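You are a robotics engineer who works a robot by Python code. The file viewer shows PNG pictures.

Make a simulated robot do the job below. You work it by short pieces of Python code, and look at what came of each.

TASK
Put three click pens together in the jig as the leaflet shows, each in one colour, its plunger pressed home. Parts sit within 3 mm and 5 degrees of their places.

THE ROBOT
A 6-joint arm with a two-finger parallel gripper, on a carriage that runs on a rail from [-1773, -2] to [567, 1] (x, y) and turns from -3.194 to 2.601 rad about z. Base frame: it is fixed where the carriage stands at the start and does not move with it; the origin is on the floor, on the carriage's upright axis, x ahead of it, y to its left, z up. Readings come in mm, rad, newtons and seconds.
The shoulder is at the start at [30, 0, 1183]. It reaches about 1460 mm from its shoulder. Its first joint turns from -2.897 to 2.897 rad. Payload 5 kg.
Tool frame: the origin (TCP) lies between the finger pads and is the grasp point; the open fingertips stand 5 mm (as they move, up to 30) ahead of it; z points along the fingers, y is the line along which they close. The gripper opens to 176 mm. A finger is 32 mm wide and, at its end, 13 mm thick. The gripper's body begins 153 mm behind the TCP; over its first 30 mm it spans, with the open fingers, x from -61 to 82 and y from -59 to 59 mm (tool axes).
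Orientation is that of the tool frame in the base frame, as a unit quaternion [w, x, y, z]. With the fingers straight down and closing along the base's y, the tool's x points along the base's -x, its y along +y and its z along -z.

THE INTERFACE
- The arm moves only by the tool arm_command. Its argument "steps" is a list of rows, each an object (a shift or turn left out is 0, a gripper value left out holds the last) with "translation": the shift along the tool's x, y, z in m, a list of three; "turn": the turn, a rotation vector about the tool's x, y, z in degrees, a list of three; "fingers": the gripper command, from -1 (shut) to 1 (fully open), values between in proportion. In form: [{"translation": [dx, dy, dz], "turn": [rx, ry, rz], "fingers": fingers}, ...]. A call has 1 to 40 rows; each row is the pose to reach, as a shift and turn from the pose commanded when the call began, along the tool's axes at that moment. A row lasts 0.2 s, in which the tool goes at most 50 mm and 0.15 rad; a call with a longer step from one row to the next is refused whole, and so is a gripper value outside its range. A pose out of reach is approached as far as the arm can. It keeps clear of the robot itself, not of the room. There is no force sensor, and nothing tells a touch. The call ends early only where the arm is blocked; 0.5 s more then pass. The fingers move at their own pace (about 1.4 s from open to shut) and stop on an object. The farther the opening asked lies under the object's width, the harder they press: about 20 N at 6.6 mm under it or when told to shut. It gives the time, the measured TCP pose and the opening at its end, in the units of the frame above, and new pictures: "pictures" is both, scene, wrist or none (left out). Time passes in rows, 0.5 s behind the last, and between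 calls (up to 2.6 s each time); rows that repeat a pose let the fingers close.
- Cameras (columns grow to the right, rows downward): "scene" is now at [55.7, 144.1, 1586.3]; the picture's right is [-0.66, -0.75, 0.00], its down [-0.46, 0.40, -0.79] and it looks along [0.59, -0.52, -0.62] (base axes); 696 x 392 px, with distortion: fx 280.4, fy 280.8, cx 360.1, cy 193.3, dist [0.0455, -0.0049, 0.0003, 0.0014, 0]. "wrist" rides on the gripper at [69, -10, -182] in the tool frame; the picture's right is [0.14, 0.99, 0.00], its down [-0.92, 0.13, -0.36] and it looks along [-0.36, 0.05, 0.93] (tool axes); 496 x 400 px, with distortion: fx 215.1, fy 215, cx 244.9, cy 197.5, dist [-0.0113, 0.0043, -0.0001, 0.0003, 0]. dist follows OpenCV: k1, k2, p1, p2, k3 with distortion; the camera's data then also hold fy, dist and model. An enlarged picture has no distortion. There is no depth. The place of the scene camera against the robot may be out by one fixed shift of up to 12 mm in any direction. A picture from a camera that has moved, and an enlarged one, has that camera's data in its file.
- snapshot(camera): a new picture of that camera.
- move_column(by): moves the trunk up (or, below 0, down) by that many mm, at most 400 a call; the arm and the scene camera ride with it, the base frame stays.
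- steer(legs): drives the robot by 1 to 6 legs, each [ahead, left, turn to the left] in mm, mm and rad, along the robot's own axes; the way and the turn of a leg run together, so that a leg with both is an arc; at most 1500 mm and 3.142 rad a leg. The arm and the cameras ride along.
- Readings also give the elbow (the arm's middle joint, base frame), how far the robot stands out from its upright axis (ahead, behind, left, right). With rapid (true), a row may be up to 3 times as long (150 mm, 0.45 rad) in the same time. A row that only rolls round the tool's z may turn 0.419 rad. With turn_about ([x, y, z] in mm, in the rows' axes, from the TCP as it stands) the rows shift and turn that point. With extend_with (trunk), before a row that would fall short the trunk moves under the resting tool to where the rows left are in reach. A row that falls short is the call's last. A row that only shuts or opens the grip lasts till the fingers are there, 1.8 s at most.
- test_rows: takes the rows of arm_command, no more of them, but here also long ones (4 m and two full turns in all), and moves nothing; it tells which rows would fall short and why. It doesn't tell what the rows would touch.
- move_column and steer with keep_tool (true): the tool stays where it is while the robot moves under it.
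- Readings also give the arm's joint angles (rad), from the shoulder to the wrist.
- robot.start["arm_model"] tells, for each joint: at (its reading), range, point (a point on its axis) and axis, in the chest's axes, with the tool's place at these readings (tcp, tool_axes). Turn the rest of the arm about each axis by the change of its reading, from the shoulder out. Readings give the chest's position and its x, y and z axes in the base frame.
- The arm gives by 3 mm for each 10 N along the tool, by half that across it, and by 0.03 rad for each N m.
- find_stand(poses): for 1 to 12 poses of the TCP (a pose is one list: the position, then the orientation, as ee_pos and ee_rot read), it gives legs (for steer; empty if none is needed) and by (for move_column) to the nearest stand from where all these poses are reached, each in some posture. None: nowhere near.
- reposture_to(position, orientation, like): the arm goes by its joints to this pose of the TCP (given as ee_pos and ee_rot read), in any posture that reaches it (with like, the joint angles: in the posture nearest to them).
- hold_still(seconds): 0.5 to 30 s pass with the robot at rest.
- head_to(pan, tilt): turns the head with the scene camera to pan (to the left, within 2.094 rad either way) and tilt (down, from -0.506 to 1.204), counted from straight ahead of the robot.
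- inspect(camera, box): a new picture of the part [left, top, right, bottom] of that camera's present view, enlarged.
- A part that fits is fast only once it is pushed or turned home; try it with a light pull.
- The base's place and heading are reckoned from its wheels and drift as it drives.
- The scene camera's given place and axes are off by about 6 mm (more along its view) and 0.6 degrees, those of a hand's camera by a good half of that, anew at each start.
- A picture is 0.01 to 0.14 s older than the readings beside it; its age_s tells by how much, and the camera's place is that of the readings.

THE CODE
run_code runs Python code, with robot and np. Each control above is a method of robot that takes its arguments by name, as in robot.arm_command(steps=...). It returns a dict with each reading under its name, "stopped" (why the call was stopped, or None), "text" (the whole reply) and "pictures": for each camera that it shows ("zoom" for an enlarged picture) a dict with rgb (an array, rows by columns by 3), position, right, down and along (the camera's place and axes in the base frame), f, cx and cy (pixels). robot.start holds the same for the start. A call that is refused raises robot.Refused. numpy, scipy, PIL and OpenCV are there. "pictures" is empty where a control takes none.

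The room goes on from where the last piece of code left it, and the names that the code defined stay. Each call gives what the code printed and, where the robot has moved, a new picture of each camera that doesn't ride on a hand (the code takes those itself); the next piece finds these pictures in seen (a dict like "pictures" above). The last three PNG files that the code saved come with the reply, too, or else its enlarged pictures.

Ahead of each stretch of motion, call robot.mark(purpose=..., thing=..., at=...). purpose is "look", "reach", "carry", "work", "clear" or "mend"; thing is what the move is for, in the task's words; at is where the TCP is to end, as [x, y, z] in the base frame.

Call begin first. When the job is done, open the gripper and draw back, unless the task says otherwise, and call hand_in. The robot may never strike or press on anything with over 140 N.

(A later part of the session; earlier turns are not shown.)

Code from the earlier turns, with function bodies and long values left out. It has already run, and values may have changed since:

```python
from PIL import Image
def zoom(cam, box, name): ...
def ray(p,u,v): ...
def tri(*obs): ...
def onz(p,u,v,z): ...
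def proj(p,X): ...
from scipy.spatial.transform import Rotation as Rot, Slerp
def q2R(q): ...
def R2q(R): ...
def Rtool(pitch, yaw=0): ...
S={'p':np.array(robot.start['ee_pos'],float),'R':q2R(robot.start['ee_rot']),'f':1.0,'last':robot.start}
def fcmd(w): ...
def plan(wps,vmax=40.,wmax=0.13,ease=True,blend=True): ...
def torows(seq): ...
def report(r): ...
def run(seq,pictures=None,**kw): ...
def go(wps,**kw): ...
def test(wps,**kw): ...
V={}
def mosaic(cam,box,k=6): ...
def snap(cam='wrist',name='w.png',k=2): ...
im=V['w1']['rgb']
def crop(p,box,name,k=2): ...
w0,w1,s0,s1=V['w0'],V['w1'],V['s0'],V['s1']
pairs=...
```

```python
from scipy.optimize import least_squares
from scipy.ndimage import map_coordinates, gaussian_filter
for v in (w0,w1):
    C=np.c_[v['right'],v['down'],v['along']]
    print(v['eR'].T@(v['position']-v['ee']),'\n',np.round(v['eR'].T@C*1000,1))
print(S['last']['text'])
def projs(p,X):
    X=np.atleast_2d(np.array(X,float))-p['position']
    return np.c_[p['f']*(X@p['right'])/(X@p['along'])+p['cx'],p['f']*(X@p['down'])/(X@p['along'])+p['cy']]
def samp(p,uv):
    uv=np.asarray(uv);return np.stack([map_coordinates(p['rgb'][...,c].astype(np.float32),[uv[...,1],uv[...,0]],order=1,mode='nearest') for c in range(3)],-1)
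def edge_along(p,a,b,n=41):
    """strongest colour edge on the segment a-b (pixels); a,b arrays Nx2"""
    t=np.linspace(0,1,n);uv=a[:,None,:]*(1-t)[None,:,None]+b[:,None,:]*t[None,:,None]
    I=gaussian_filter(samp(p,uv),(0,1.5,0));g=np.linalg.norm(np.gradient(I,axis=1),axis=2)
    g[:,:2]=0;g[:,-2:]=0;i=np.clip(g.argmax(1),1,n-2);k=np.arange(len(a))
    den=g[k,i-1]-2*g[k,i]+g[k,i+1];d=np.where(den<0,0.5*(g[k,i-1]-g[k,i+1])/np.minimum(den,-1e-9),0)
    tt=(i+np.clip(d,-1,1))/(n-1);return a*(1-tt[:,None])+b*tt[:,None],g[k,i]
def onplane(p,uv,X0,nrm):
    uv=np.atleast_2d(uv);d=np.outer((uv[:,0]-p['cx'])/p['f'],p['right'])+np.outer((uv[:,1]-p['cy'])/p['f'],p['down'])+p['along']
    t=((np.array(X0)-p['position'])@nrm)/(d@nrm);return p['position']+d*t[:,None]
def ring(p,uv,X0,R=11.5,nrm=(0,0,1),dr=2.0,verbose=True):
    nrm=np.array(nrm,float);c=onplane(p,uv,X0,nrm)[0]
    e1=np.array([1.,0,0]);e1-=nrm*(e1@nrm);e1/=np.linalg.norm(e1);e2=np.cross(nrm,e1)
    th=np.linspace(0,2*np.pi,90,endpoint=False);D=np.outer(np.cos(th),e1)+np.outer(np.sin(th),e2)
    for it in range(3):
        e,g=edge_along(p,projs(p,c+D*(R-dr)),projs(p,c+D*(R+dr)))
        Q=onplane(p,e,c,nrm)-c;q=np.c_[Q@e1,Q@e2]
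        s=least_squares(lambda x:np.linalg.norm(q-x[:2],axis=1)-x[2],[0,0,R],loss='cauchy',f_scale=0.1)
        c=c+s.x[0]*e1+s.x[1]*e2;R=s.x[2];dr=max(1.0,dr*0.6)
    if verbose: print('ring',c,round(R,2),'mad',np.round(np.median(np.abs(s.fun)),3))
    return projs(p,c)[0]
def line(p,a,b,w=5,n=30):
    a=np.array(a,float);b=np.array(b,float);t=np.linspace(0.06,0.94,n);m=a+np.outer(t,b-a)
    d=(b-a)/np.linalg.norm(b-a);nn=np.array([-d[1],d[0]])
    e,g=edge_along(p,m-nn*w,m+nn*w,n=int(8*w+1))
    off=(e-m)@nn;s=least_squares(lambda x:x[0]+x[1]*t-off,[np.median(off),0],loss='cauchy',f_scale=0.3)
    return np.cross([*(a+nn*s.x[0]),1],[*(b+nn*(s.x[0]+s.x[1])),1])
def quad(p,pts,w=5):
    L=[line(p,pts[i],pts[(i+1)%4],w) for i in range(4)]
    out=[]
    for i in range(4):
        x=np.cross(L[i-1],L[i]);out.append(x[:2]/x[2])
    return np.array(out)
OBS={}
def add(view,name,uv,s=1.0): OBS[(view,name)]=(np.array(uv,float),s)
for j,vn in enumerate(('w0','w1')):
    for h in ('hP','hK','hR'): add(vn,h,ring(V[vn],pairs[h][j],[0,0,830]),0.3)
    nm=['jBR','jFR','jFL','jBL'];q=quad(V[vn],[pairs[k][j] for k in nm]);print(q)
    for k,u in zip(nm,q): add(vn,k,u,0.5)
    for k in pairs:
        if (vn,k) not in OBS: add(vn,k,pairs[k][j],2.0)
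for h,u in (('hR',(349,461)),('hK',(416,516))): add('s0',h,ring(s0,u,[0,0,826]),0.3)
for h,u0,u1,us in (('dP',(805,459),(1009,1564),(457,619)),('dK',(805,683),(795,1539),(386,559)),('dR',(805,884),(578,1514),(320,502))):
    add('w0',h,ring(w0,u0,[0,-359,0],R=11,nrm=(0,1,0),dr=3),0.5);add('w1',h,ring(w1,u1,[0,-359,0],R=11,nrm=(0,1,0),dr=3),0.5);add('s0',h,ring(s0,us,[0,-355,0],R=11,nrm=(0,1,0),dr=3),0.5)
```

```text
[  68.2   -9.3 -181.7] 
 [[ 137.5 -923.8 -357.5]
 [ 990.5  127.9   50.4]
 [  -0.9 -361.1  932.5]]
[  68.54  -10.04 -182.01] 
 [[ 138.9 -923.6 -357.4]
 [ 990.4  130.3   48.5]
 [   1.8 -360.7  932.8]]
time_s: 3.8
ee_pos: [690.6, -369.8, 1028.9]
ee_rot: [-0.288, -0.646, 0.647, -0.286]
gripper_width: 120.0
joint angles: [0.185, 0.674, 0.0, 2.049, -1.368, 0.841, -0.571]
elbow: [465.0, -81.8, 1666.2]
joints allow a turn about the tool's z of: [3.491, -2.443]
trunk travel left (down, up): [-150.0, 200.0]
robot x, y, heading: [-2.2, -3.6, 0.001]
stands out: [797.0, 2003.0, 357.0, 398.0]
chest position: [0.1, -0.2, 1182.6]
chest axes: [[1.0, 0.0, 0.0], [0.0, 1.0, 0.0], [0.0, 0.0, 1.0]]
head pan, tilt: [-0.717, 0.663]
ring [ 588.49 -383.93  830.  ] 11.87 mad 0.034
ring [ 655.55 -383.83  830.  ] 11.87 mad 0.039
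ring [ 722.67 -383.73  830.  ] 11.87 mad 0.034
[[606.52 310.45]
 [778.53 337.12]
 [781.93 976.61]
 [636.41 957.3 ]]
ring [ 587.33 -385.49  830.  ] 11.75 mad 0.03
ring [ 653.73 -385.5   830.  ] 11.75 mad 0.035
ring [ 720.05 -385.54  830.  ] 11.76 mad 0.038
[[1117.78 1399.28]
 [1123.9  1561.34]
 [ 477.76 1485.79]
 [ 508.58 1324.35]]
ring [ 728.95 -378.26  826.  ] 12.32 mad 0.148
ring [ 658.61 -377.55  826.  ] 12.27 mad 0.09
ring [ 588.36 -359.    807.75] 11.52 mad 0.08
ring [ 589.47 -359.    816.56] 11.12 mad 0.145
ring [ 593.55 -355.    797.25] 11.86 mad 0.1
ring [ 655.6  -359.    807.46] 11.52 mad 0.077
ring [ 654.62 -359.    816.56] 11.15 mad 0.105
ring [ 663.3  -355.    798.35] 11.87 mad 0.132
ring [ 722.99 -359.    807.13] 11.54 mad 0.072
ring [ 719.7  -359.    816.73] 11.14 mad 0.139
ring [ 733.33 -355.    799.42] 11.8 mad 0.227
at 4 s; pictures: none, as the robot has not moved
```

```python
def corrected(v,d,dv=np.zeros(6)):
    C=np.c_[v['right'],v['down'],v['along']];U,_,Vt=np.linalg.svd(C);C=U@Vt
    C2=C@Rot.from_rotvec(np.radians(d[:3]+dv[:3])).as_matrix()
    o=dict(v);o['position']=v['position']+C@(d[3:]+dv[3:]);o['right'],o['down'],o['along']=C2.T
    return o
CAL={'wrist':np.zeros(6),'scene':np.zeros(6)};DV={};PT={}
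SAMEZ=[['hP','hK','hR','jBR','jFR','jFL','jBL'],['dP','dK','dR']]
VERT=[('jFR','jbotFR'),('jFL','jbotFL')]
EXTRA=[]
def cv_(n):
    v=V[n] if isinstance(n,str) else n
    return corrected(v,CAL[v['cam']],DV.get(n,np.zeros(6)) if isinstance(n,str) else np.zeros(6))
def BA(sp=0.25,sr=0.04,show=True):
    from collections import Counter
    cnt=Counter(n for v,n in OBS);names=[n for n in cnt if cnt[n]>=2]
    keys=[k for k in OBS if k[1] in names];views=sorted({k[0] for k in keys})
    X0=[tri(*[(cv_(v),*OBS[(v,m)][0]) for v,m in keys if m==n])[0] for n in names]
    ni={n:i for i,n in enumerate(names)};nv=len(views)
    byv={v:[k for k in keys if k[0]==v] for v in views}
    idx={v:[ni[k[1]] for k in byv[v]] for v in views};uv={v:np.array([OBS[k][0] for k in byv[v]]) for v in views};sg={v:np.array([OBS[k][1] for k in byv[v]]) for v in views}
    Vs={v:{k:x for k,x in V[v].items() if k!='rgb'} for v in views}
    def res(x,full=False):
        cal={'wrist':x[:6],'scene':x[6:12]};dv=x[12:12+6*nv].reshape(nv,6);X=x[12+6*nv:].reshape(-1,3);out=[];per={}
        for i,v in enumerate(views):
            e=projs(corrected(Vs[v],cal[Vs[v]['cam']],dv[i]),X[idx[v]])-uv[v];per[v]=e
            out.append((e/sg[v][:,None]).ravel())
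        if full: return per
        out+= [x[:3]/0.35,x[3:6]/3,x[6:9]/0.6,x[9:12]/8,(dv[:,:3]/sr).ravel(),(dv[:,3:]/sp).ravel()]
        for g in SAMEZ:
            z=np.array([X[ni[n],2] for n in g if n in ni])
            if len(z)>1: out.append((z-z.mean())/0.05)
        for a,b in VERT:
            if a in ni and b in ni: out.append((X[ni[a],:2]-X[ni[b],:2])/0.2)
        for f in EXTRA: out.append(np.atleast_1d(f(lambda n:X[ni[n]])))
        return np.concatenate(out)
    x0=np.r_[CAL['wrist'],CAL['scene'],np.concatenate([DV.get(v,np.zeros(6)) for v in views]),np.ravel(X0)]
    s=least_squares(res,x0,loss='soft_l1',f_scale=2.0,x_scale='jac')
    cov=np.linalg.inv(s.jac.T@s.jac);sd=np.sqrt(np.diag(cov));x=s.x
    CAL['wrist']=x[:6];CAL['scene']=x[6:12]
    for i,v in enumerate(views): DV[v]=x[12+6*i:18+6*i]
    for n,i in ni.items(): PT[n]=x[12+6*nv+3*i:15+6*nv+3*i]
    print('cost',round(s.cost,1),'n',len(s.fun)-len(x));print('wrist',x[:6],'sd',sd[:6]);print('scene',x[6:12],'sd',sd[6:12])
    per=res(x,True)
    for v in views:
        bad=[(k[1],np.round(e,1).tolist()) for k,e in zip(byv[v],per[v]) if np.linalg.norm(e)>3*OBS[k][1]]
        print(v,'dv',np.round(DV[v],3),'rms',np.round(np.sqrt((per[v]**2).mean()),2),bad)
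    if show:
        for n,i in ni.items():
            if show is True or any(n.startswith(t) for t in show): print(n,PT[n],sd[12+6*nv+3*i:15+6*nv+3*i])
add('s0','barK tip',(205,452),2);add('s0','barR tip',(177,427),2);add('s0','barP tip',(150,403),2);add('w0','barP tip',(870,1297),2)
add('s0','sprA top',(373,605),2);add('s0','sprA bot',(373,631),2);add('s1','sprB top',(560,392),2);add('s1','sprB bot',(559,416),2)
add('s0','jFL',(293,460),2);add('s0','jBL',(352,425),2);add('s1','jbotFR',(489,676),2)
add('s1','refP end',(737,501),2);add('s1','refR end',(758,521),2)
add('s1','leafTR',(1130,170),2);add('w1','leafTR',(1676,114),2)
for k in [k for k in OBS if k[1]=='leafBL']: del OBS[k]
BA()
```

```text
cost 10.6 n 71
wrist [ 0.15 -0.22  0.15 -0.09 -2.09  0.19] sd [0.15 0.08 0.26 1.32 0.73 2.68]
scene [-0.46  0.53 -0.58  5.11 -0.62 -1.68] sd [0.28 0.23 0.3  4.58 5.68 5.71]
s0 dv [ 0.    0.01 -0.    0.02 -0.01  0.  ] rms 1.28 []
s1 dv [-0.01 -0.01 -0.   -0.02  0.01 -0.  ] rms 0.7 []
w0 dv [-0.   -0.    0.01 -0.   -0.01  0.02] rms 0.6 []
w1 dv [ 0.   -0.   -0.01  0.   -0.01 -0.02] rms 0.36 []
hP [ 582.55 -394.72  807.69] [1.25 2.04 4.1 ]
hK [ 652.98 -394.85  807.68] [1.14 1.89 4.1 ]
hR [ 723.44 -394.97  807.69] [1.19 1.8  4.11]
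jBR [ 552.44 -420.71  807.68] [1.36 2.24 4.1 ]
jFR [ 552.51 -368.41  807.68] [1.34 2.03 4.1 ]
jFL [ 753.67 -368.75  807.68] [1.3  1.65 4.1 ]
jBL [ 753.6  -421.1   807.68] [1.26 1.91 4.11]
sprA top [ 631.65 -338.51  778.36] [1.27 1.87 4.61]
sprA bot [ 631.26 -338.01  754.55] [1.3  1.91 4.81]
sprB top [ 704.34 -582.15  780.39] [1.49 3.98 5.61]
sprB bot [ 704.39 -581.51  756.26] [1.49 4.06 5.91]
refK tip [ 597.55 -485.75  768.2 ] [1.59 3.83 7.02]
refK end [ 597.19 -600.76  767.74] [1.83 5.97 7.89]
refP tip [ 555.58 -488.82  770.04] [1.91 3.79 6.74]
refP end [ 549.   -604.99  767.71] [1.81 3.9  5.2 ]
refR end [ 526.54 -600.89  767.36] [1.9  3.86 5.15]
barK tip [ 828.93 -345.37  771.57] [2.05 1.77 5.29]
barR tip [ 864.   -345.16  772.34] [2.38 1.79 5.42]
jbotFR [ 552.54 -368.42  755.63] [1.35 2.04 4.57]
jbotFL [ 753.69 -368.73  754.76] [1.31 1.67 4.71]
dP [ 582.55 -368.31  785.15] [1.26 1.99 4.24]
dK [ 653.03 -368.41  785.15] [1.16 1.82 4.24]
dR [ 723.57 -368.52  785.15] [1.23 1.71 4.24]
barP tip [ 897.95 -344.67  774.34] [3.48 2.35 6.24]
leafTR [ 432.67 -796.33 1021.11] [3.14 4.78 3.49]
at 4 s; pictures: none, as the robot has not moved
```

```python
a0,a1,b0,b1=cv_('w0'),cv_('w1'),cv_('s0'),cv_('s1')
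print('table corner',tri((a0,990,1462),(b0,31,395)))
print('skirting',onz(a0,1060,1033,0),onz(a0,1060,1060,80), onz(b0,100,985,0),onz(b0,10,950,80))
print('leaflet',onz(a1,373,856,757),onz(a1,1322,980,757),onz(a0,167,1102,757))
print('barrel tops',[onz(b0,*u,773) for u in ((294,334),(322,355),(351,377))])
print('spring C',onz(b0,553,613,765))
test([([896,-415,870],Rtool(90),fcmd(20))])
```

```text
table corner (array([ 989.72, -294.16,  751.04]), [1.31, 1.31])
skirting [ 988.2  -385.59    0.  ] [ 992.44 -371.92   80.  ] [ 966.59 -251.01    0.  ] [1010.46 -184.45   80.  ]
leaflet [ 855.39 -643.01  757.  ] [ 430.84 -646.91  757.  ] [ 855.49 -644.25  757.  ]
barrel tops [array([ 896.05, -479.35,  773.  ]), array([ 861.2, -479.7,  773. ]), array([ 825.99, -479.85,  773.  ])]
spring C [ 558.89 -432.65  765.  ]
every row is in reach
at 4 s; pictures: scene
```

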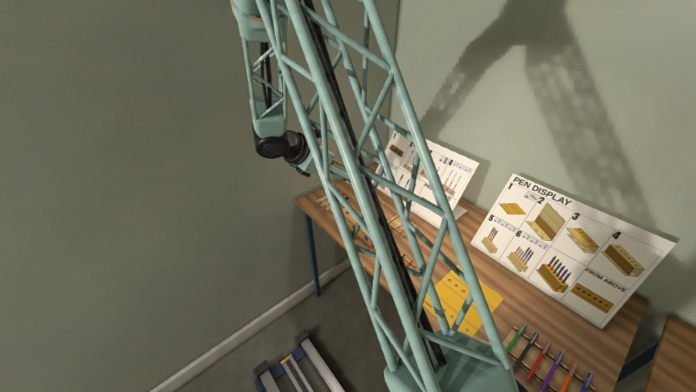

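```python
m=mosaic('scene',[215,20,345,190]);mc=cv_(m)
from PIL import ImageDraw
im=Image.fromarray(m['rgb']);d=ImageDraw.Draw(im)
Wc=S['p']-333*S['R'][:,2]
c=projs(mc,Wc)[0];dist=(Wc-mc['position'])@mc['along']
for R in (50,70,90):
    th=np.linspace(0,2*np.pi,100);n=Wc-mc['position'];n/=np.linalg.norm(n);e1=np.cross(n,[0,0,1]);e1/=np.linalg.norm(e1);e2=np.cross(n,e1)
    d.line([tuple(u) for u in projs(mc,Wc+R*(np.outer(np.cos(th),e1)+np.outer(np.sin(th),e2)))],fill=(255,255,0))
im.save('a.png')
Image.fromarray(robot.start['pictures']['scene']['rgb'][:210,220:360]).resize((700,1050),Image.LANCZOS).save('b.png')
print(proj(robot.start['pictures']['scene'],[702,-189.6,1418]),proj(robot.start['pictures']['scene'],[702,-189.6,1300]))
```

```text
[285.99  63.37] [293.69 112.74]
at 4 s; pictures: a.png, b.png
```

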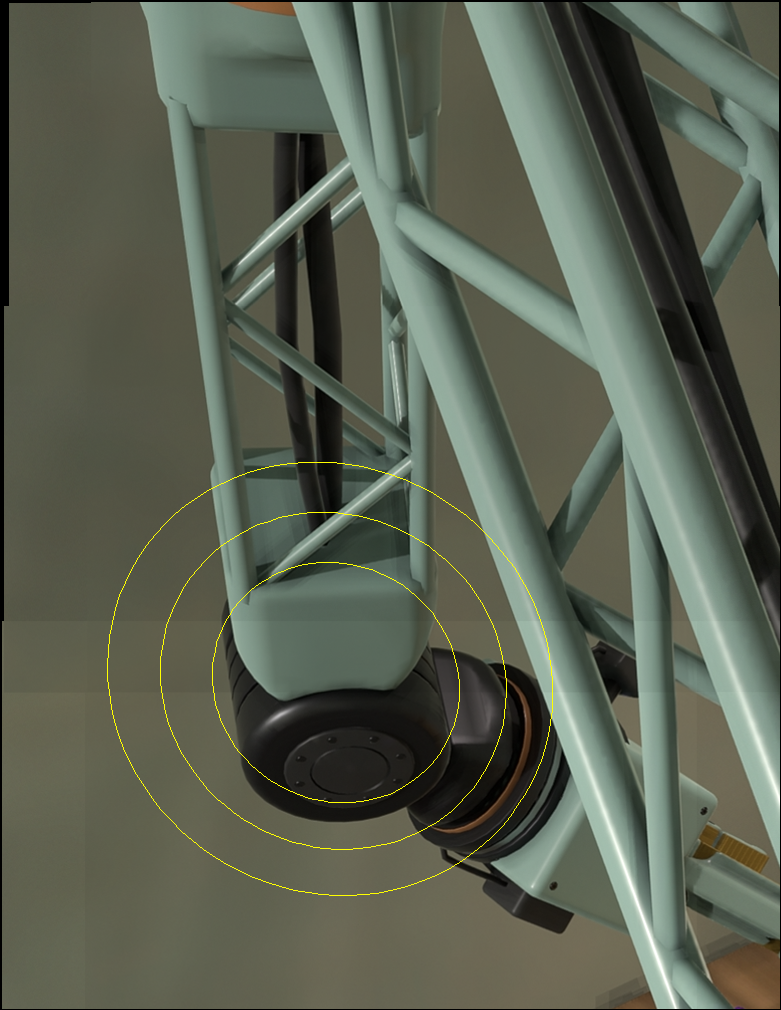

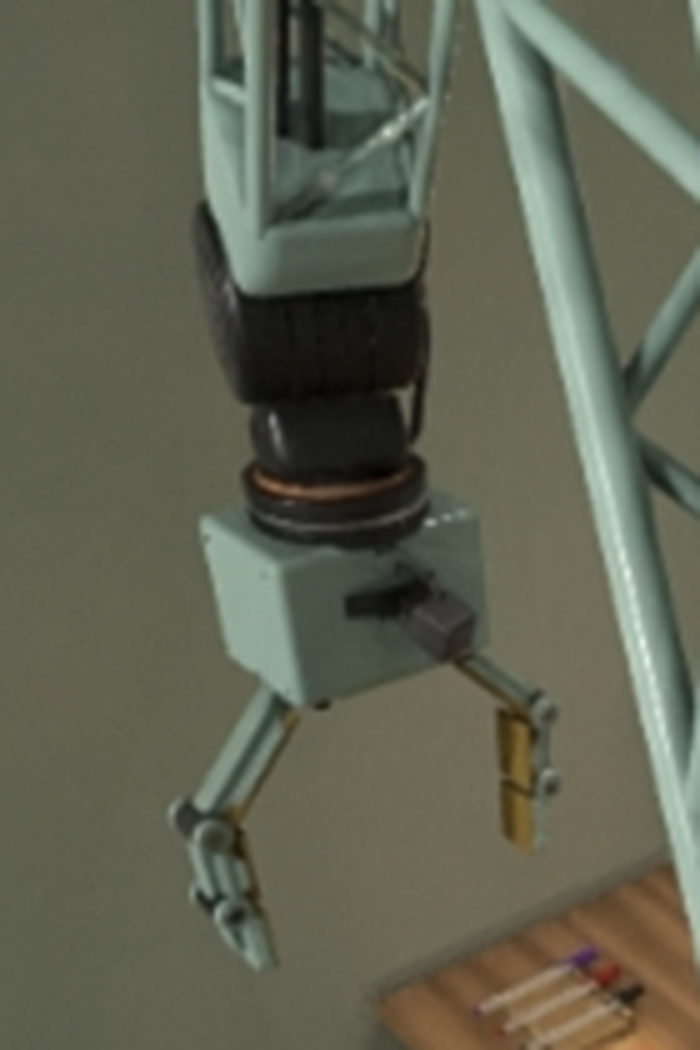

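```python
robot.mark(purpose='reach',thing='purple barrel',at=[896,-430,870])
r=go([([793,-400,960],Rtool(68),fcmd(24)),([896,-430,870],Rtool(90),fcmd(24))])
p=snap()
```

```text
t 6.5 pos [ 896.1 -429.   868.7] err [ 0.1  1.  -1.3] rot err(deg,base) [ 0.08 -0.08 -0.08] w 23.6 stopped None
  joints [0.461, 1.035, 0.0, 1.251, 0.0, 0.853, -2.032] chest [0.1, -0.2, 1182.6]
at 7 s; pictures: scene, w.png
```

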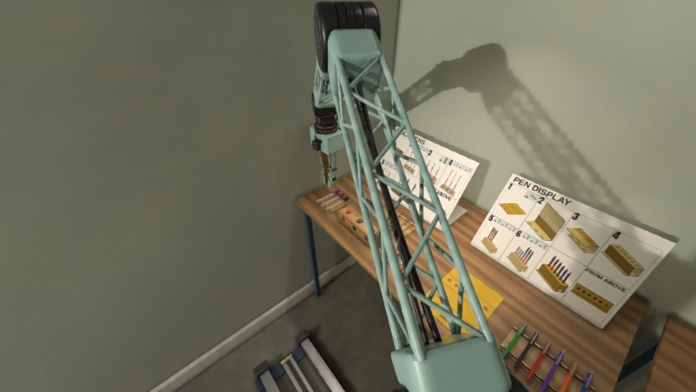

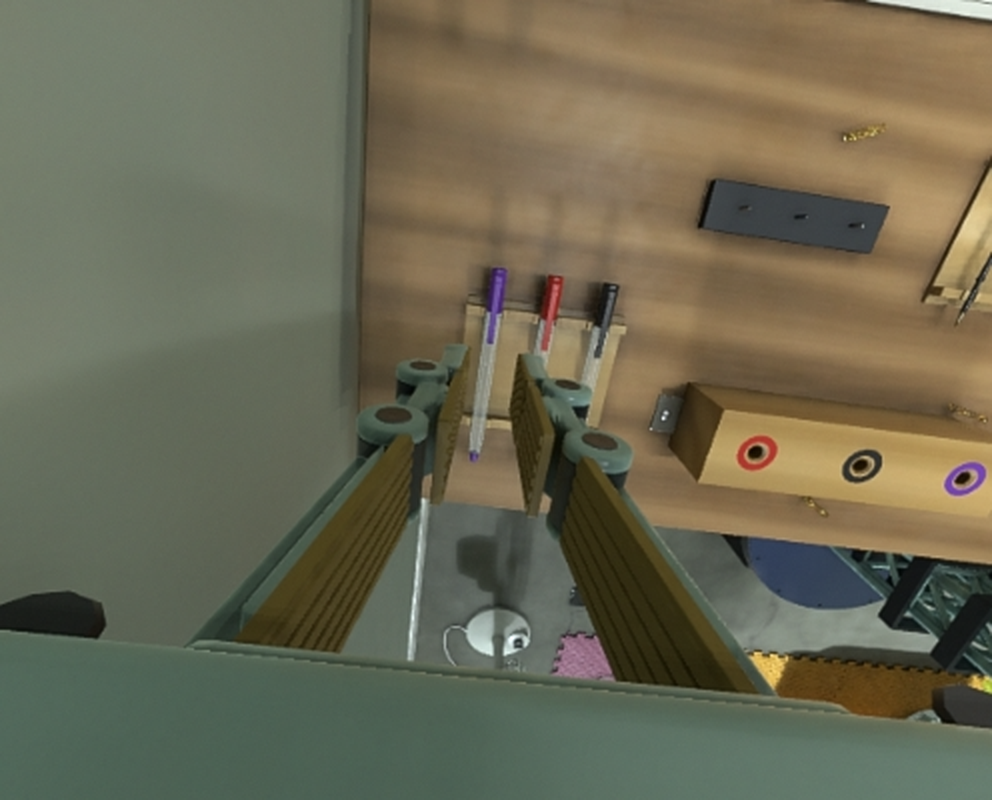

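```python
V['w2']=mosaic('wrist',[170,30,496,285]);V['s2']=mosaic('scene',[290,140,440,290])
im=V['w2']['rgb'];print(im.shape)
Image.fromarray(im[400:,:1000]).save('a.png')
Image.fromarray(im[:,900:]).save('b.png')
Image.fromarray(V['s2']['rgb']).save('c.png')
```

```text
(1517, 1948, 3)
at 7 s; pictures: a.png, b.png, c.png
```

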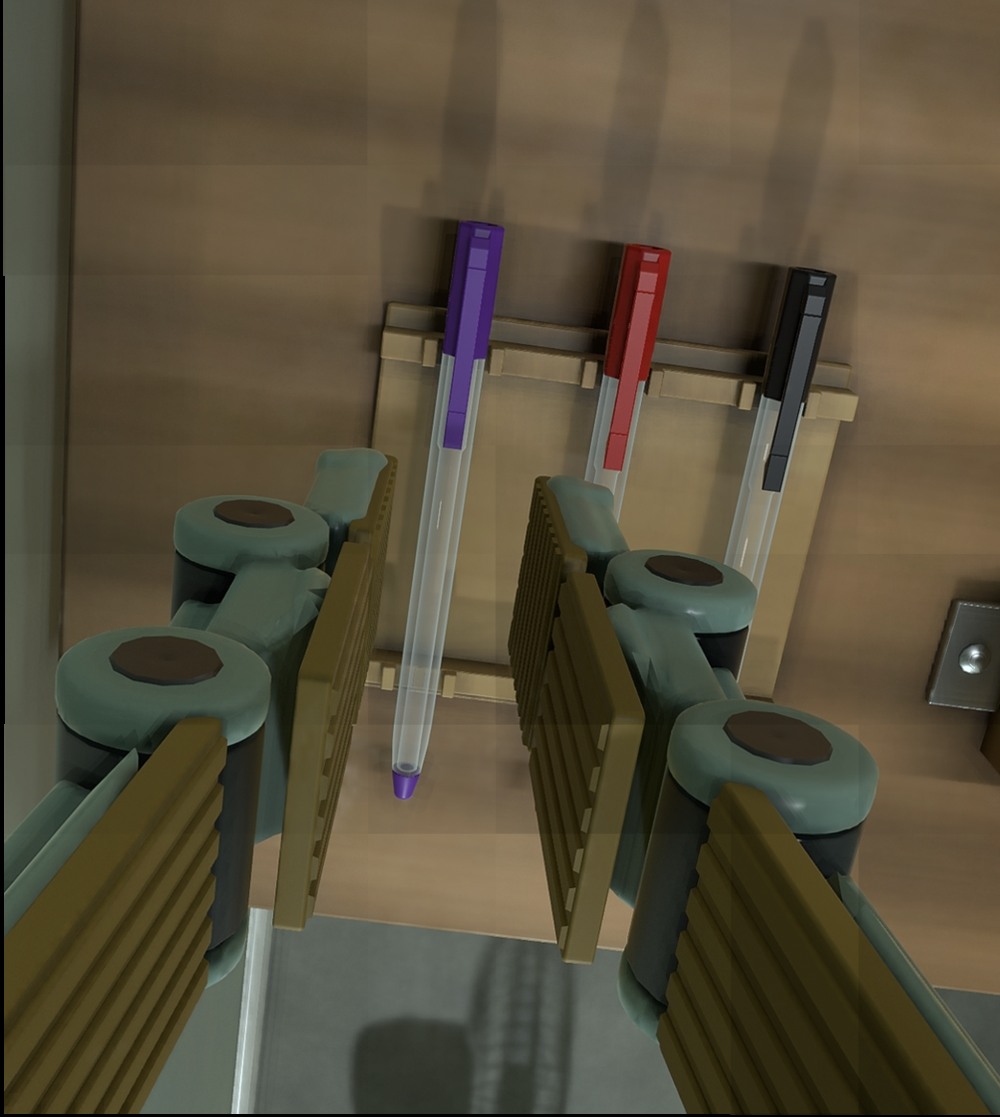

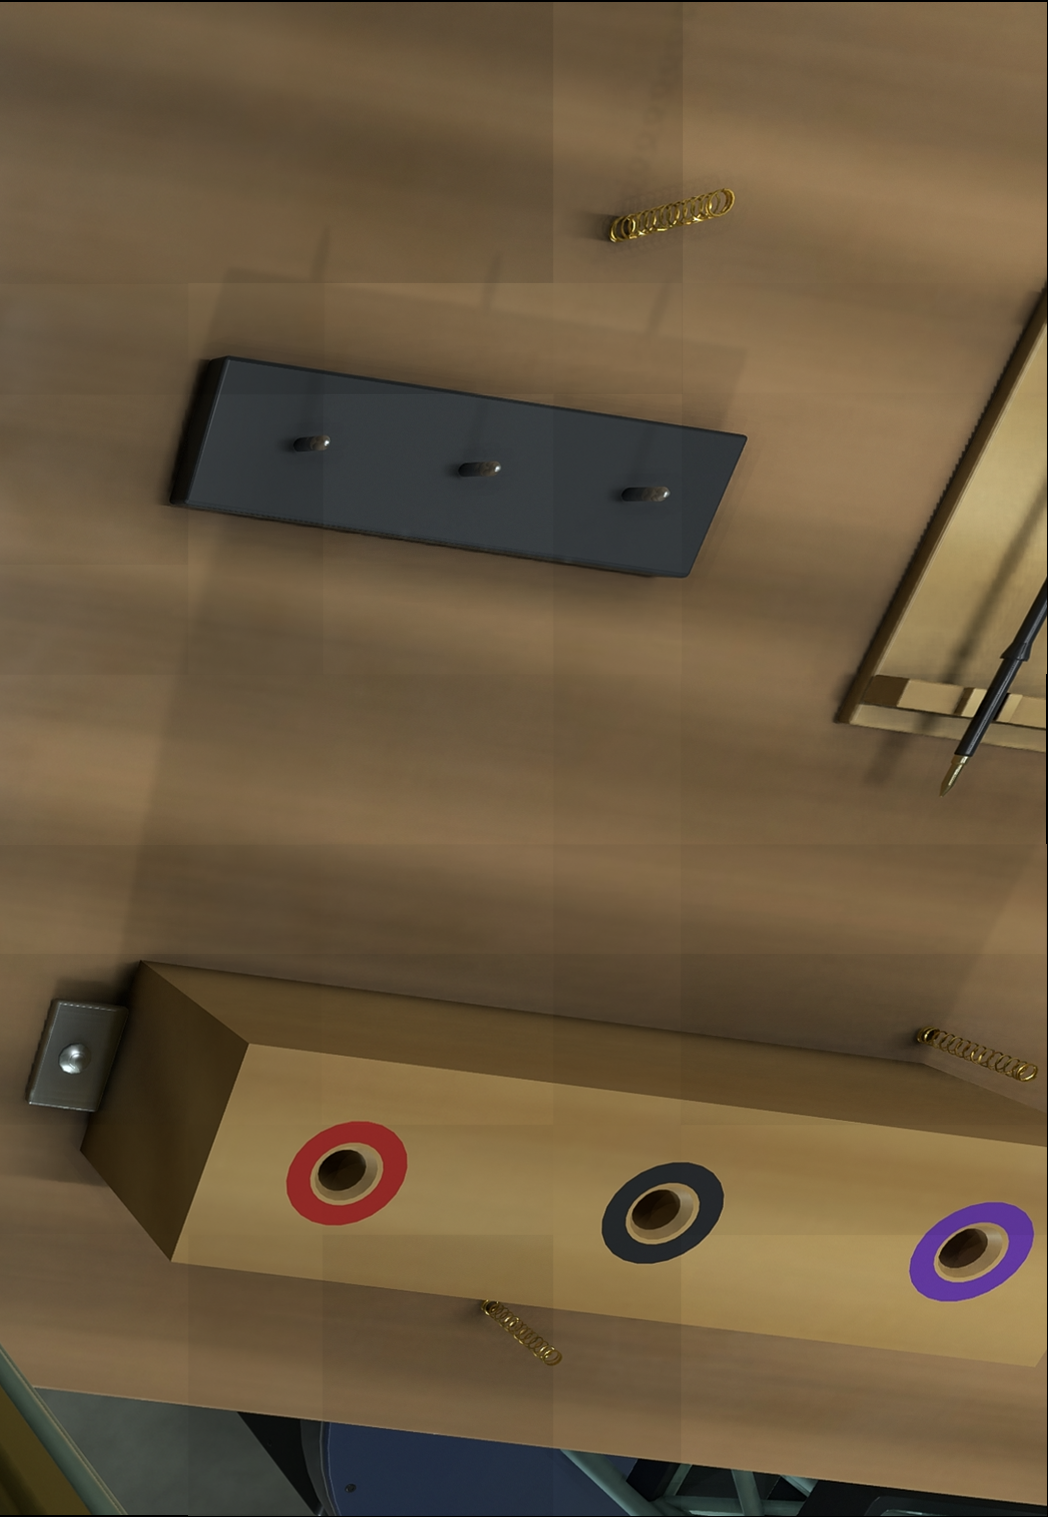

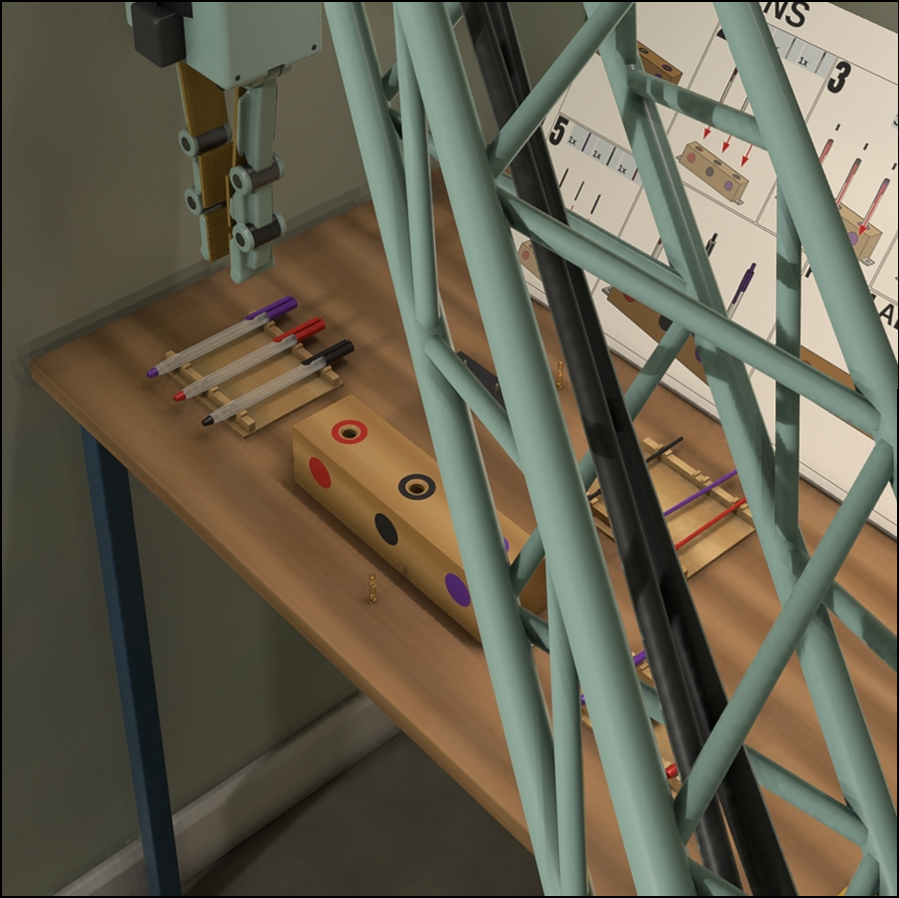

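```python
w2=V['w2'];s2=V['s2']
for h,u in (('hR',(1247,1173)),('hK',(1563,1213)),('hP',(1872,1252))): add('w2',h,ring(cv_('w2'),u,[0,0,809],R=12.5),0.3)
for h,u in (('hR',(349,432)),('hK',(416,487))): add('s2',h,ring(cv_('s2'),u,[0,0,809],R=12.5),0.3)
def X2(l1,l2): x=np.cross(l1,l2);return x[:2]/x[2]
lb=line(w2,(1148,1044),(1940,1146));ll=line(w2,(1148,1044),(1072,1261));lf=line(w2,(1072,1261),(1930,1366))
add('w2','jBL',X2(lb,ll),0.5);add('w2','jFL',X2(lf,ll),0.5);add('w2','jFR',(1936,1366),1.5);add('w2','jbotFL',(981,1150),2)
add('w2','sprB top',(1625,202),2);add('w2','sprB bot',(1514,231),2);add('w2','sprA top',(1453,1357),2);add('w2','refK tip',(1843,795),2)
add('w2','barP tip',(403,1195),2)
add('w2','sprC top',(1929,1073),2);add('w2','sprC bot',(1823,1035),2)
for n,u in (('peg1',((394,910),(556,1078),(1225,442))),('peg2',((370,818),(645,1090),(1395,468))),('peg3',((357,720),(735,1101),(1563,493)))):
    pass
qs={'w0':[(331,658),(413,669),(440,959),(367,953)],'w1':[(784,1090),(778,1152),(502,1118),(513,1056)],'w2':[(1646,437),(1588,576),(1087,503),(1129,358)]}
for vn,q in qs.items():
    for i,u in enumerate(q): add(vn,'pl%d'%i,u,2.5)
for n,a,b in (('barP end',(482,623),(294,304)),('barR end',(648,647),(322,325)),('barK end',(813,670),(351,346))):
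    add('w2',n,a,2.5);add('s2',n,b,2.5)
for n,a,b in (('clipP',(452,848),(247,317)),('clipR',(612,870),(274,339)),('clipK',(771,891),(302,362))):
    add('w2',n,a,2.5);add('s2',n,b,2.5)
BA()
```

```text
ring [ 721.77 -391.2   809.  ] 12.53 mad 0.032
ring [ 651.05 -391.19  809.  ] 12.52 mad 0.031
ring [ 580.3  -391.18  809.  ] 12.54 mad 0.027
ring [ 722.43 -393.54  809.  ] 12.38 mad 0.108
ring [ 651.87 -393.46  809.  ] 12.35 mad 0.072
cost 19.9 n 117
wrist [ 0.21 -0.24 -0.12  0.71 -2.41 -1.72] sd [0.09 0.05 0.12 0.65 0.6  0.84]
scene [-0.48  0.4  -0.8   7.44 -3.45  0.  ] sd [0.25 0.18 0.2  3.69 5.2  3.33]
s0 dv [ 0.    0.   -0.    0.01 -0.01 -0.  ] rms 1.3 []
s1 dv [-0.01 -0.01  0.   -0.02  0.02 -0.  ] rms 0.83 []
s2 dv [ 0.01  0.01 -0.    0.01 -0.02  0.01] rms 0.36 []
w0 dv [-0.    0.   -0.01 -0.05  0.03  0.04] rms 0.92 []
w1 dv [ 0.01 -0.   -0.01  0.    0.   -0.14] rms 0.64 []
w2 dv [-0.01 -0.    0.02  0.05 -0.04  0.08] rms 0.64 []
hP [ 582.29 -394.54  811.8 ] [0.69 0.8  0.75]
hK [ 652.39 -394.28  811.83] [0.61 0.67 0.74]
hR [ 722.5  -394.    811.86] [0.54 0.55 0.74]
jBR [ 552.4  -420.56  811.82] [0.75 0.9  0.74]
jFR [ 552.24 -368.5   811.82] [0.73 0.84 0.74]
jFL [ 752.52 -367.83  811.81] [0.51 0.49 0.74]
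jBL [ 752.7  -419.94  811.81] [0.54 0.52 0.74]
sprA top [ 630.76 -338.41  782.96] [0.75 0.77 0.98]
sprA bot [ 630.46 -337.88  758.92] [0.81 0.91 2.04]
sprB top [ 704.44 -581.42  783.9 ] [0.87 0.91 1.04]
sprB bot [ 704.81 -581.44  758.5 ] [0.88 0.95 1.14]
refK tip [ 597.59 -484.99  773.19] [0.89 0.95 1.02]
refK end [ 597.79 -599.41  772.72] [1.28 4.66 5.93]
refP tip [ 555.85 -488.31  774.69] [1.42 2.68 4.72]
refP end [ 549.69 -604.39  772.04] [1.08 2.05 2.29]
refR end [ 527.3  -600.41  771.72] [1.12 2.   2.21]
barK tip [ 827.19 -344.26  775.75] [1.25 0.9  2.98]
barR tip [ 862.05 -343.88  776.51] [1.49 0.9  3.15]
jbotFR [ 552.27 -368.51  760.07] [0.75 0.86 1.42]
jbotFL [ 752.48 -367.82  759.88] [0.54 0.52 1.12]
dP [ 582.15 -368.24  789.39] [0.7  0.8  0.82]
dK [ 652.31 -368.    789.39] [0.61 0.67 0.83]
dR [ 722.5  -367.76  789.39] [0.55 0.55 0.83]
barP tip [ 897.46 -343.71  776.67] [0.62 0.63 1.21]
leafTR [ 435.02 -795.33 1024.68] [1.68 2.6  1.38]
pl0 [ 668.45 -548.03  766.96] [0.96 0.98 1.23]
pl1 [ 667.87 -520.57  766.46] [0.96 0.96 1.32]
pl2 [ 776.35 -520.23  765.26] [0.8  0.81 1.4 ]
pl3 [ 777.27 -547.43  767.09] [0.83 0.86 1.41]
barP end [ 898.09 -479.71  774.31] [0.77 0.7  2.65]
barR end [ 862.84 -479.79  774.83] [0.82 0.71 2.45]
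barK end [ 827.7  -480.07  775.83] [0.93 0.73 2.26]
clipP [ 897.92 -433.74  784.86] [0.73 0.83 2.36]
clipR [ 863.09 -433.71  784.8 ] [0.77 0.82 2.21]
clipK [ 828.07 -433.82  784.58] [0.88 0.81 2.06]
at 7 s; pictures: none, as the robot has not moved
```

```python
MS=[]
def mount_add(v):
    C=np.c_[v['right'],v['down'],v['along']];MS.append((v['eR'].T@(v['position']-v['ee']),Rot.from_matrix(v['eR'].T@C)))
for n in ('w0','w1','w2'): mount_add(V[n])
def mount(): return np.mean([m[0] for m in MS],0),Rot.concatenate([m[1] for m in MS]).mean().as_matrix()
print([m[0] for m in MS],mount())
def toolpose(v):
    t,M=mount();C=np.c_[v['right'],v['down'],v['along']];U,_,Vt=np.linalg.svd(C);R=U@Vt@M.T
    return v['position']-R@t,R
def intool(v):
    """the calibrated camera of view v, in the tool frame"""
    p,R=toolpose(v);c=cv_(v);o=dict(c);o['position']=R.T@(c['position']-p)
    for k in ('right','down','along'): o[k]=R.T@c[k]
    return o
print(toolpose(w2)[0], Rot.from_matrix(toolpose(w2)[1]@S['R'].T).as_rotvec(degrees=True))
t2=intool(w2);print(t2['position'])
ex=np.array([1.,0,0])
print('pad tips',onplane(t2,[(398,860),(535,880),(388,855),(546,876)],[16,0,0],ex))
print('pad base',onplane(t2,[(368,935),(564,956)],[16,0,0],ex))
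print('mid pad',onplane(t2,[(335,1078),(612,1112)],[16,0,0],ex),onplane(t2,[(305,1326),(562,1358)],[-16,0,0],ex))
for hx in (18,20,22): print('hubs',hx,onplane(t2,[(254,913),(684,970),(166,1059),(777,1137)],[hx,0,0],ex))
crop(w2,(280,800,680,1200),'a.png',3)
crop(s2,(130,160,400,450),'b.png',4)
c2=cv_('w2');ez=np.array([0,0,1.])
print('rack',onplane(c2,[(388,703),(850,766),(773,1098)],[0,0,763],ez),onplane(c2,[(383,731),(381,757),(370,1058),(368,1082)],[0,0,771],ez))
```

```text
[array([  68.2,   -9.3, -181.7]), array([  68.54,  -10.04, -182.01]), array([  68.13,  -10.26, -182.98])] (array([  68.29,   -9.86, -182.23]), array([[ 0.14, -0.92, -0.36],
       [ 0.99,  0.13,  0.05],
       [ 0.  , -0.36,  0.93]]))
[ 896.39 -429.09  869.36] [ 0.01 -0.07 -0.04]
[  71.23   -9.56 -182.96]
pad tips [[ 16.   -11.99  25.44]
 [ 16.    11.25  24.7 ]
 [ 16.   -13.8   27.8 ]
 [ 16.    13.36  28.31]]
pad base [[ 16.   -14.26 -16.31]
 [ 16.    13.17 -13.91]]
mid pad [[ 16.   -14.49 -63.81]
 [ 16.    14.36 -63.35]] [[-16.   -14.66 -61.62]
 [-16.    14.72 -61.81]]
hubs 18 [[ 18.   -29.62 -19.55]
 [ 18.    28.98 -19.08]
 [ 18.   -30.83 -68.79]
 [ 18.    30.14 -68.53]]
hubs 20 [[ 20.   -28.87 -25.69]
 [ 20.    27.53 -25.24]
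 [ 20.   -30.03 -73.08]
 [ 20.    28.65 -72.83]]
hubs 22 [[ 22.   -28.11 -31.83]
 [ 22.    26.09 -31.39]
 [ 22.   -29.23 -77.37]
 [ 22.    27.16 -77.13]]
rack [[ 916.02 -459.01  763.  ]
 [ 810.78 -459.61  763.  ]
 [ 809.22 -376.18  763.  ]] [[ 916.09 -454.03  771.  ]
 [ 915.85 -448.35  771.  ]
 [ 909.93 -376.36  771.  ]
 [ 909.69 -370.01  771.  ]]
at 7 s; pictures: a.png, b.png
```

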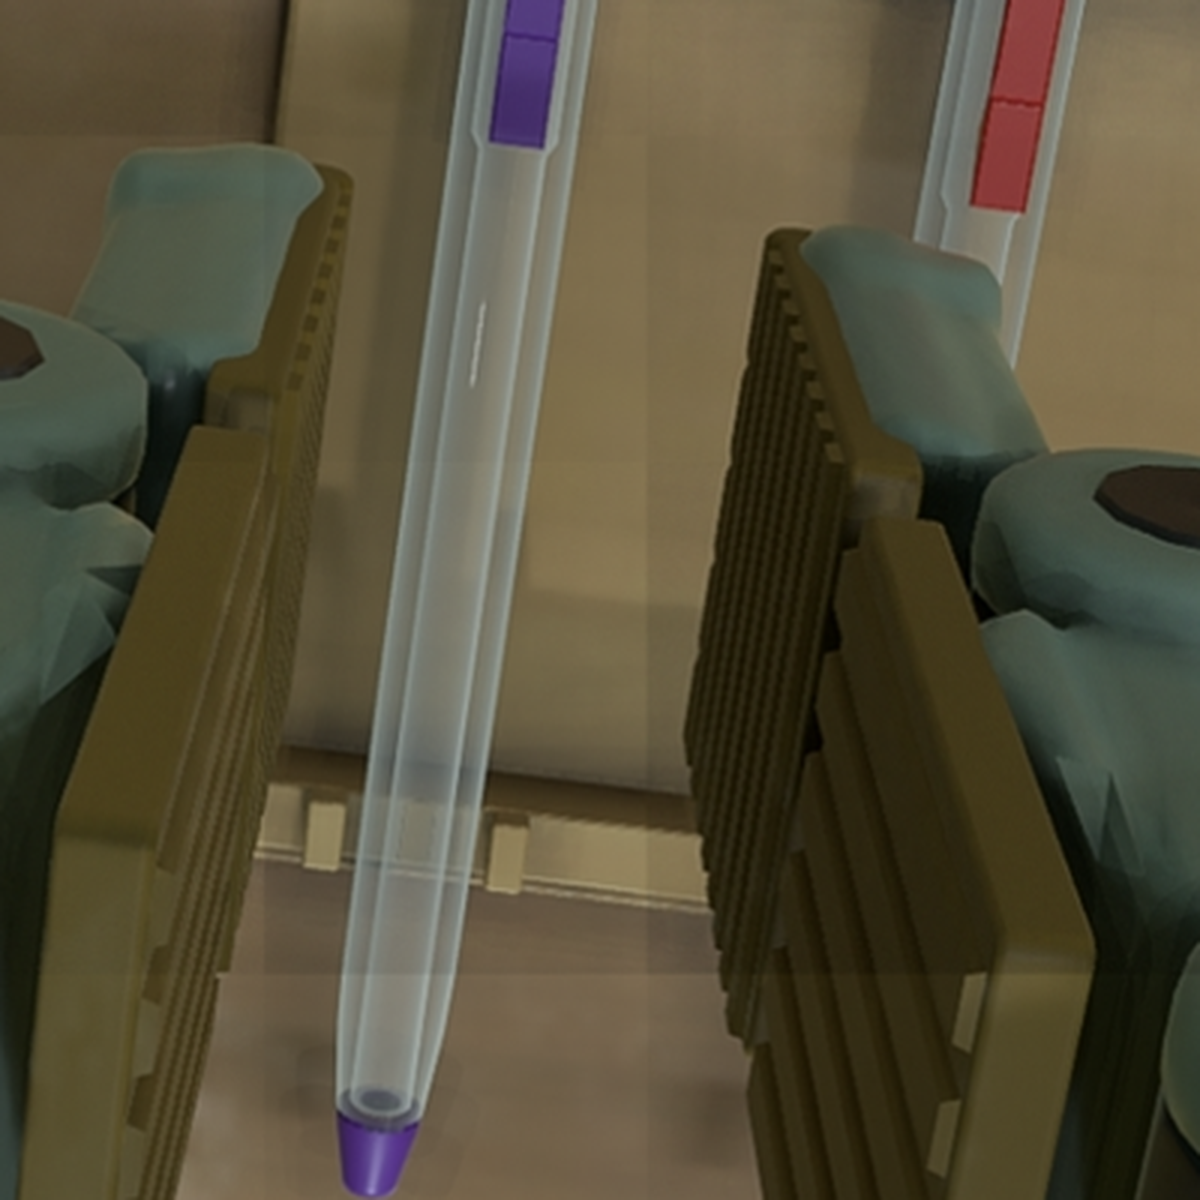

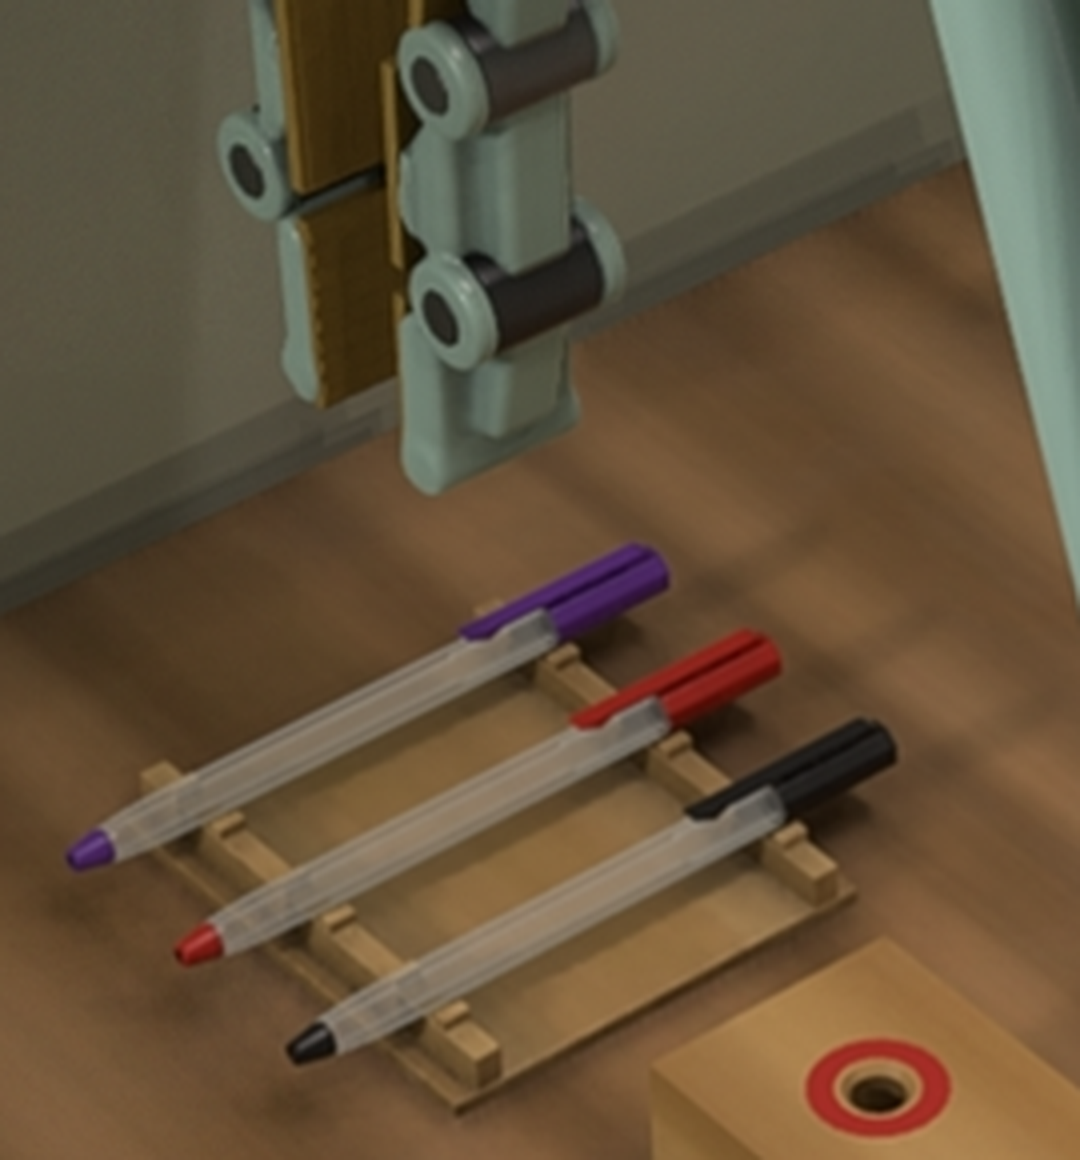

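```python
OFF=np.array([0.35,0.7,-0.9]);YAW=0.25
def G(p): return np.array(p,float)-OFF
def grip(w):
    return run([(S['p'],S['R'],fcmd(w))])
robot.mark(purpose='reach',thing='purple barrel',at=[897.8,-425,798])
seq=plan([(G([897.8,-425,835]),Rtool(90,YAW),None,25),(G([897.8,-425,798]),Rtool(90,YAW),None,18)])
r=run(seq)
def here(n=None,box=(190,110,330,290)):
    v=mosaic('wrist',list(box));mount_add(v)
    if n: V[n]=v
    p,R=toolpose(v);print('cam-derived tcp',p,'off',p-S['p'],'rot off',Rot.from_matrix(R@S['R'].T).as_rotvec(degrees=True))
    return v
v=here('w3',(170,60,496,290));Image.fromarray(v['rgb'][:,:1100]).save('a.png')
m=mosaic('scene',[300,160,416,225]);V['s3']=m;crop(m,(0,0,400,380),'b.png',3)
```

```text
t 8.6 pos [ 896.3 -424.9  798.6] err [-1.15  0.8  -0.3 ] rot err(deg,base) [ 0.08 -0.08 -0.33] w 23.6 stopped None
  joints [0.456, 1.107, 0.0, 1.251, 0.0, 0.78, -2.026] chest [0.1, -0.3, 1182.6]
cam-derived tcp [ 896.29 -424.75  800.4 ] off [-1.16  0.95  1.5 ] rot off [ 0.11 -0.08 -0.34]
at 9 s; pictures: scene, a.png, b.png
```

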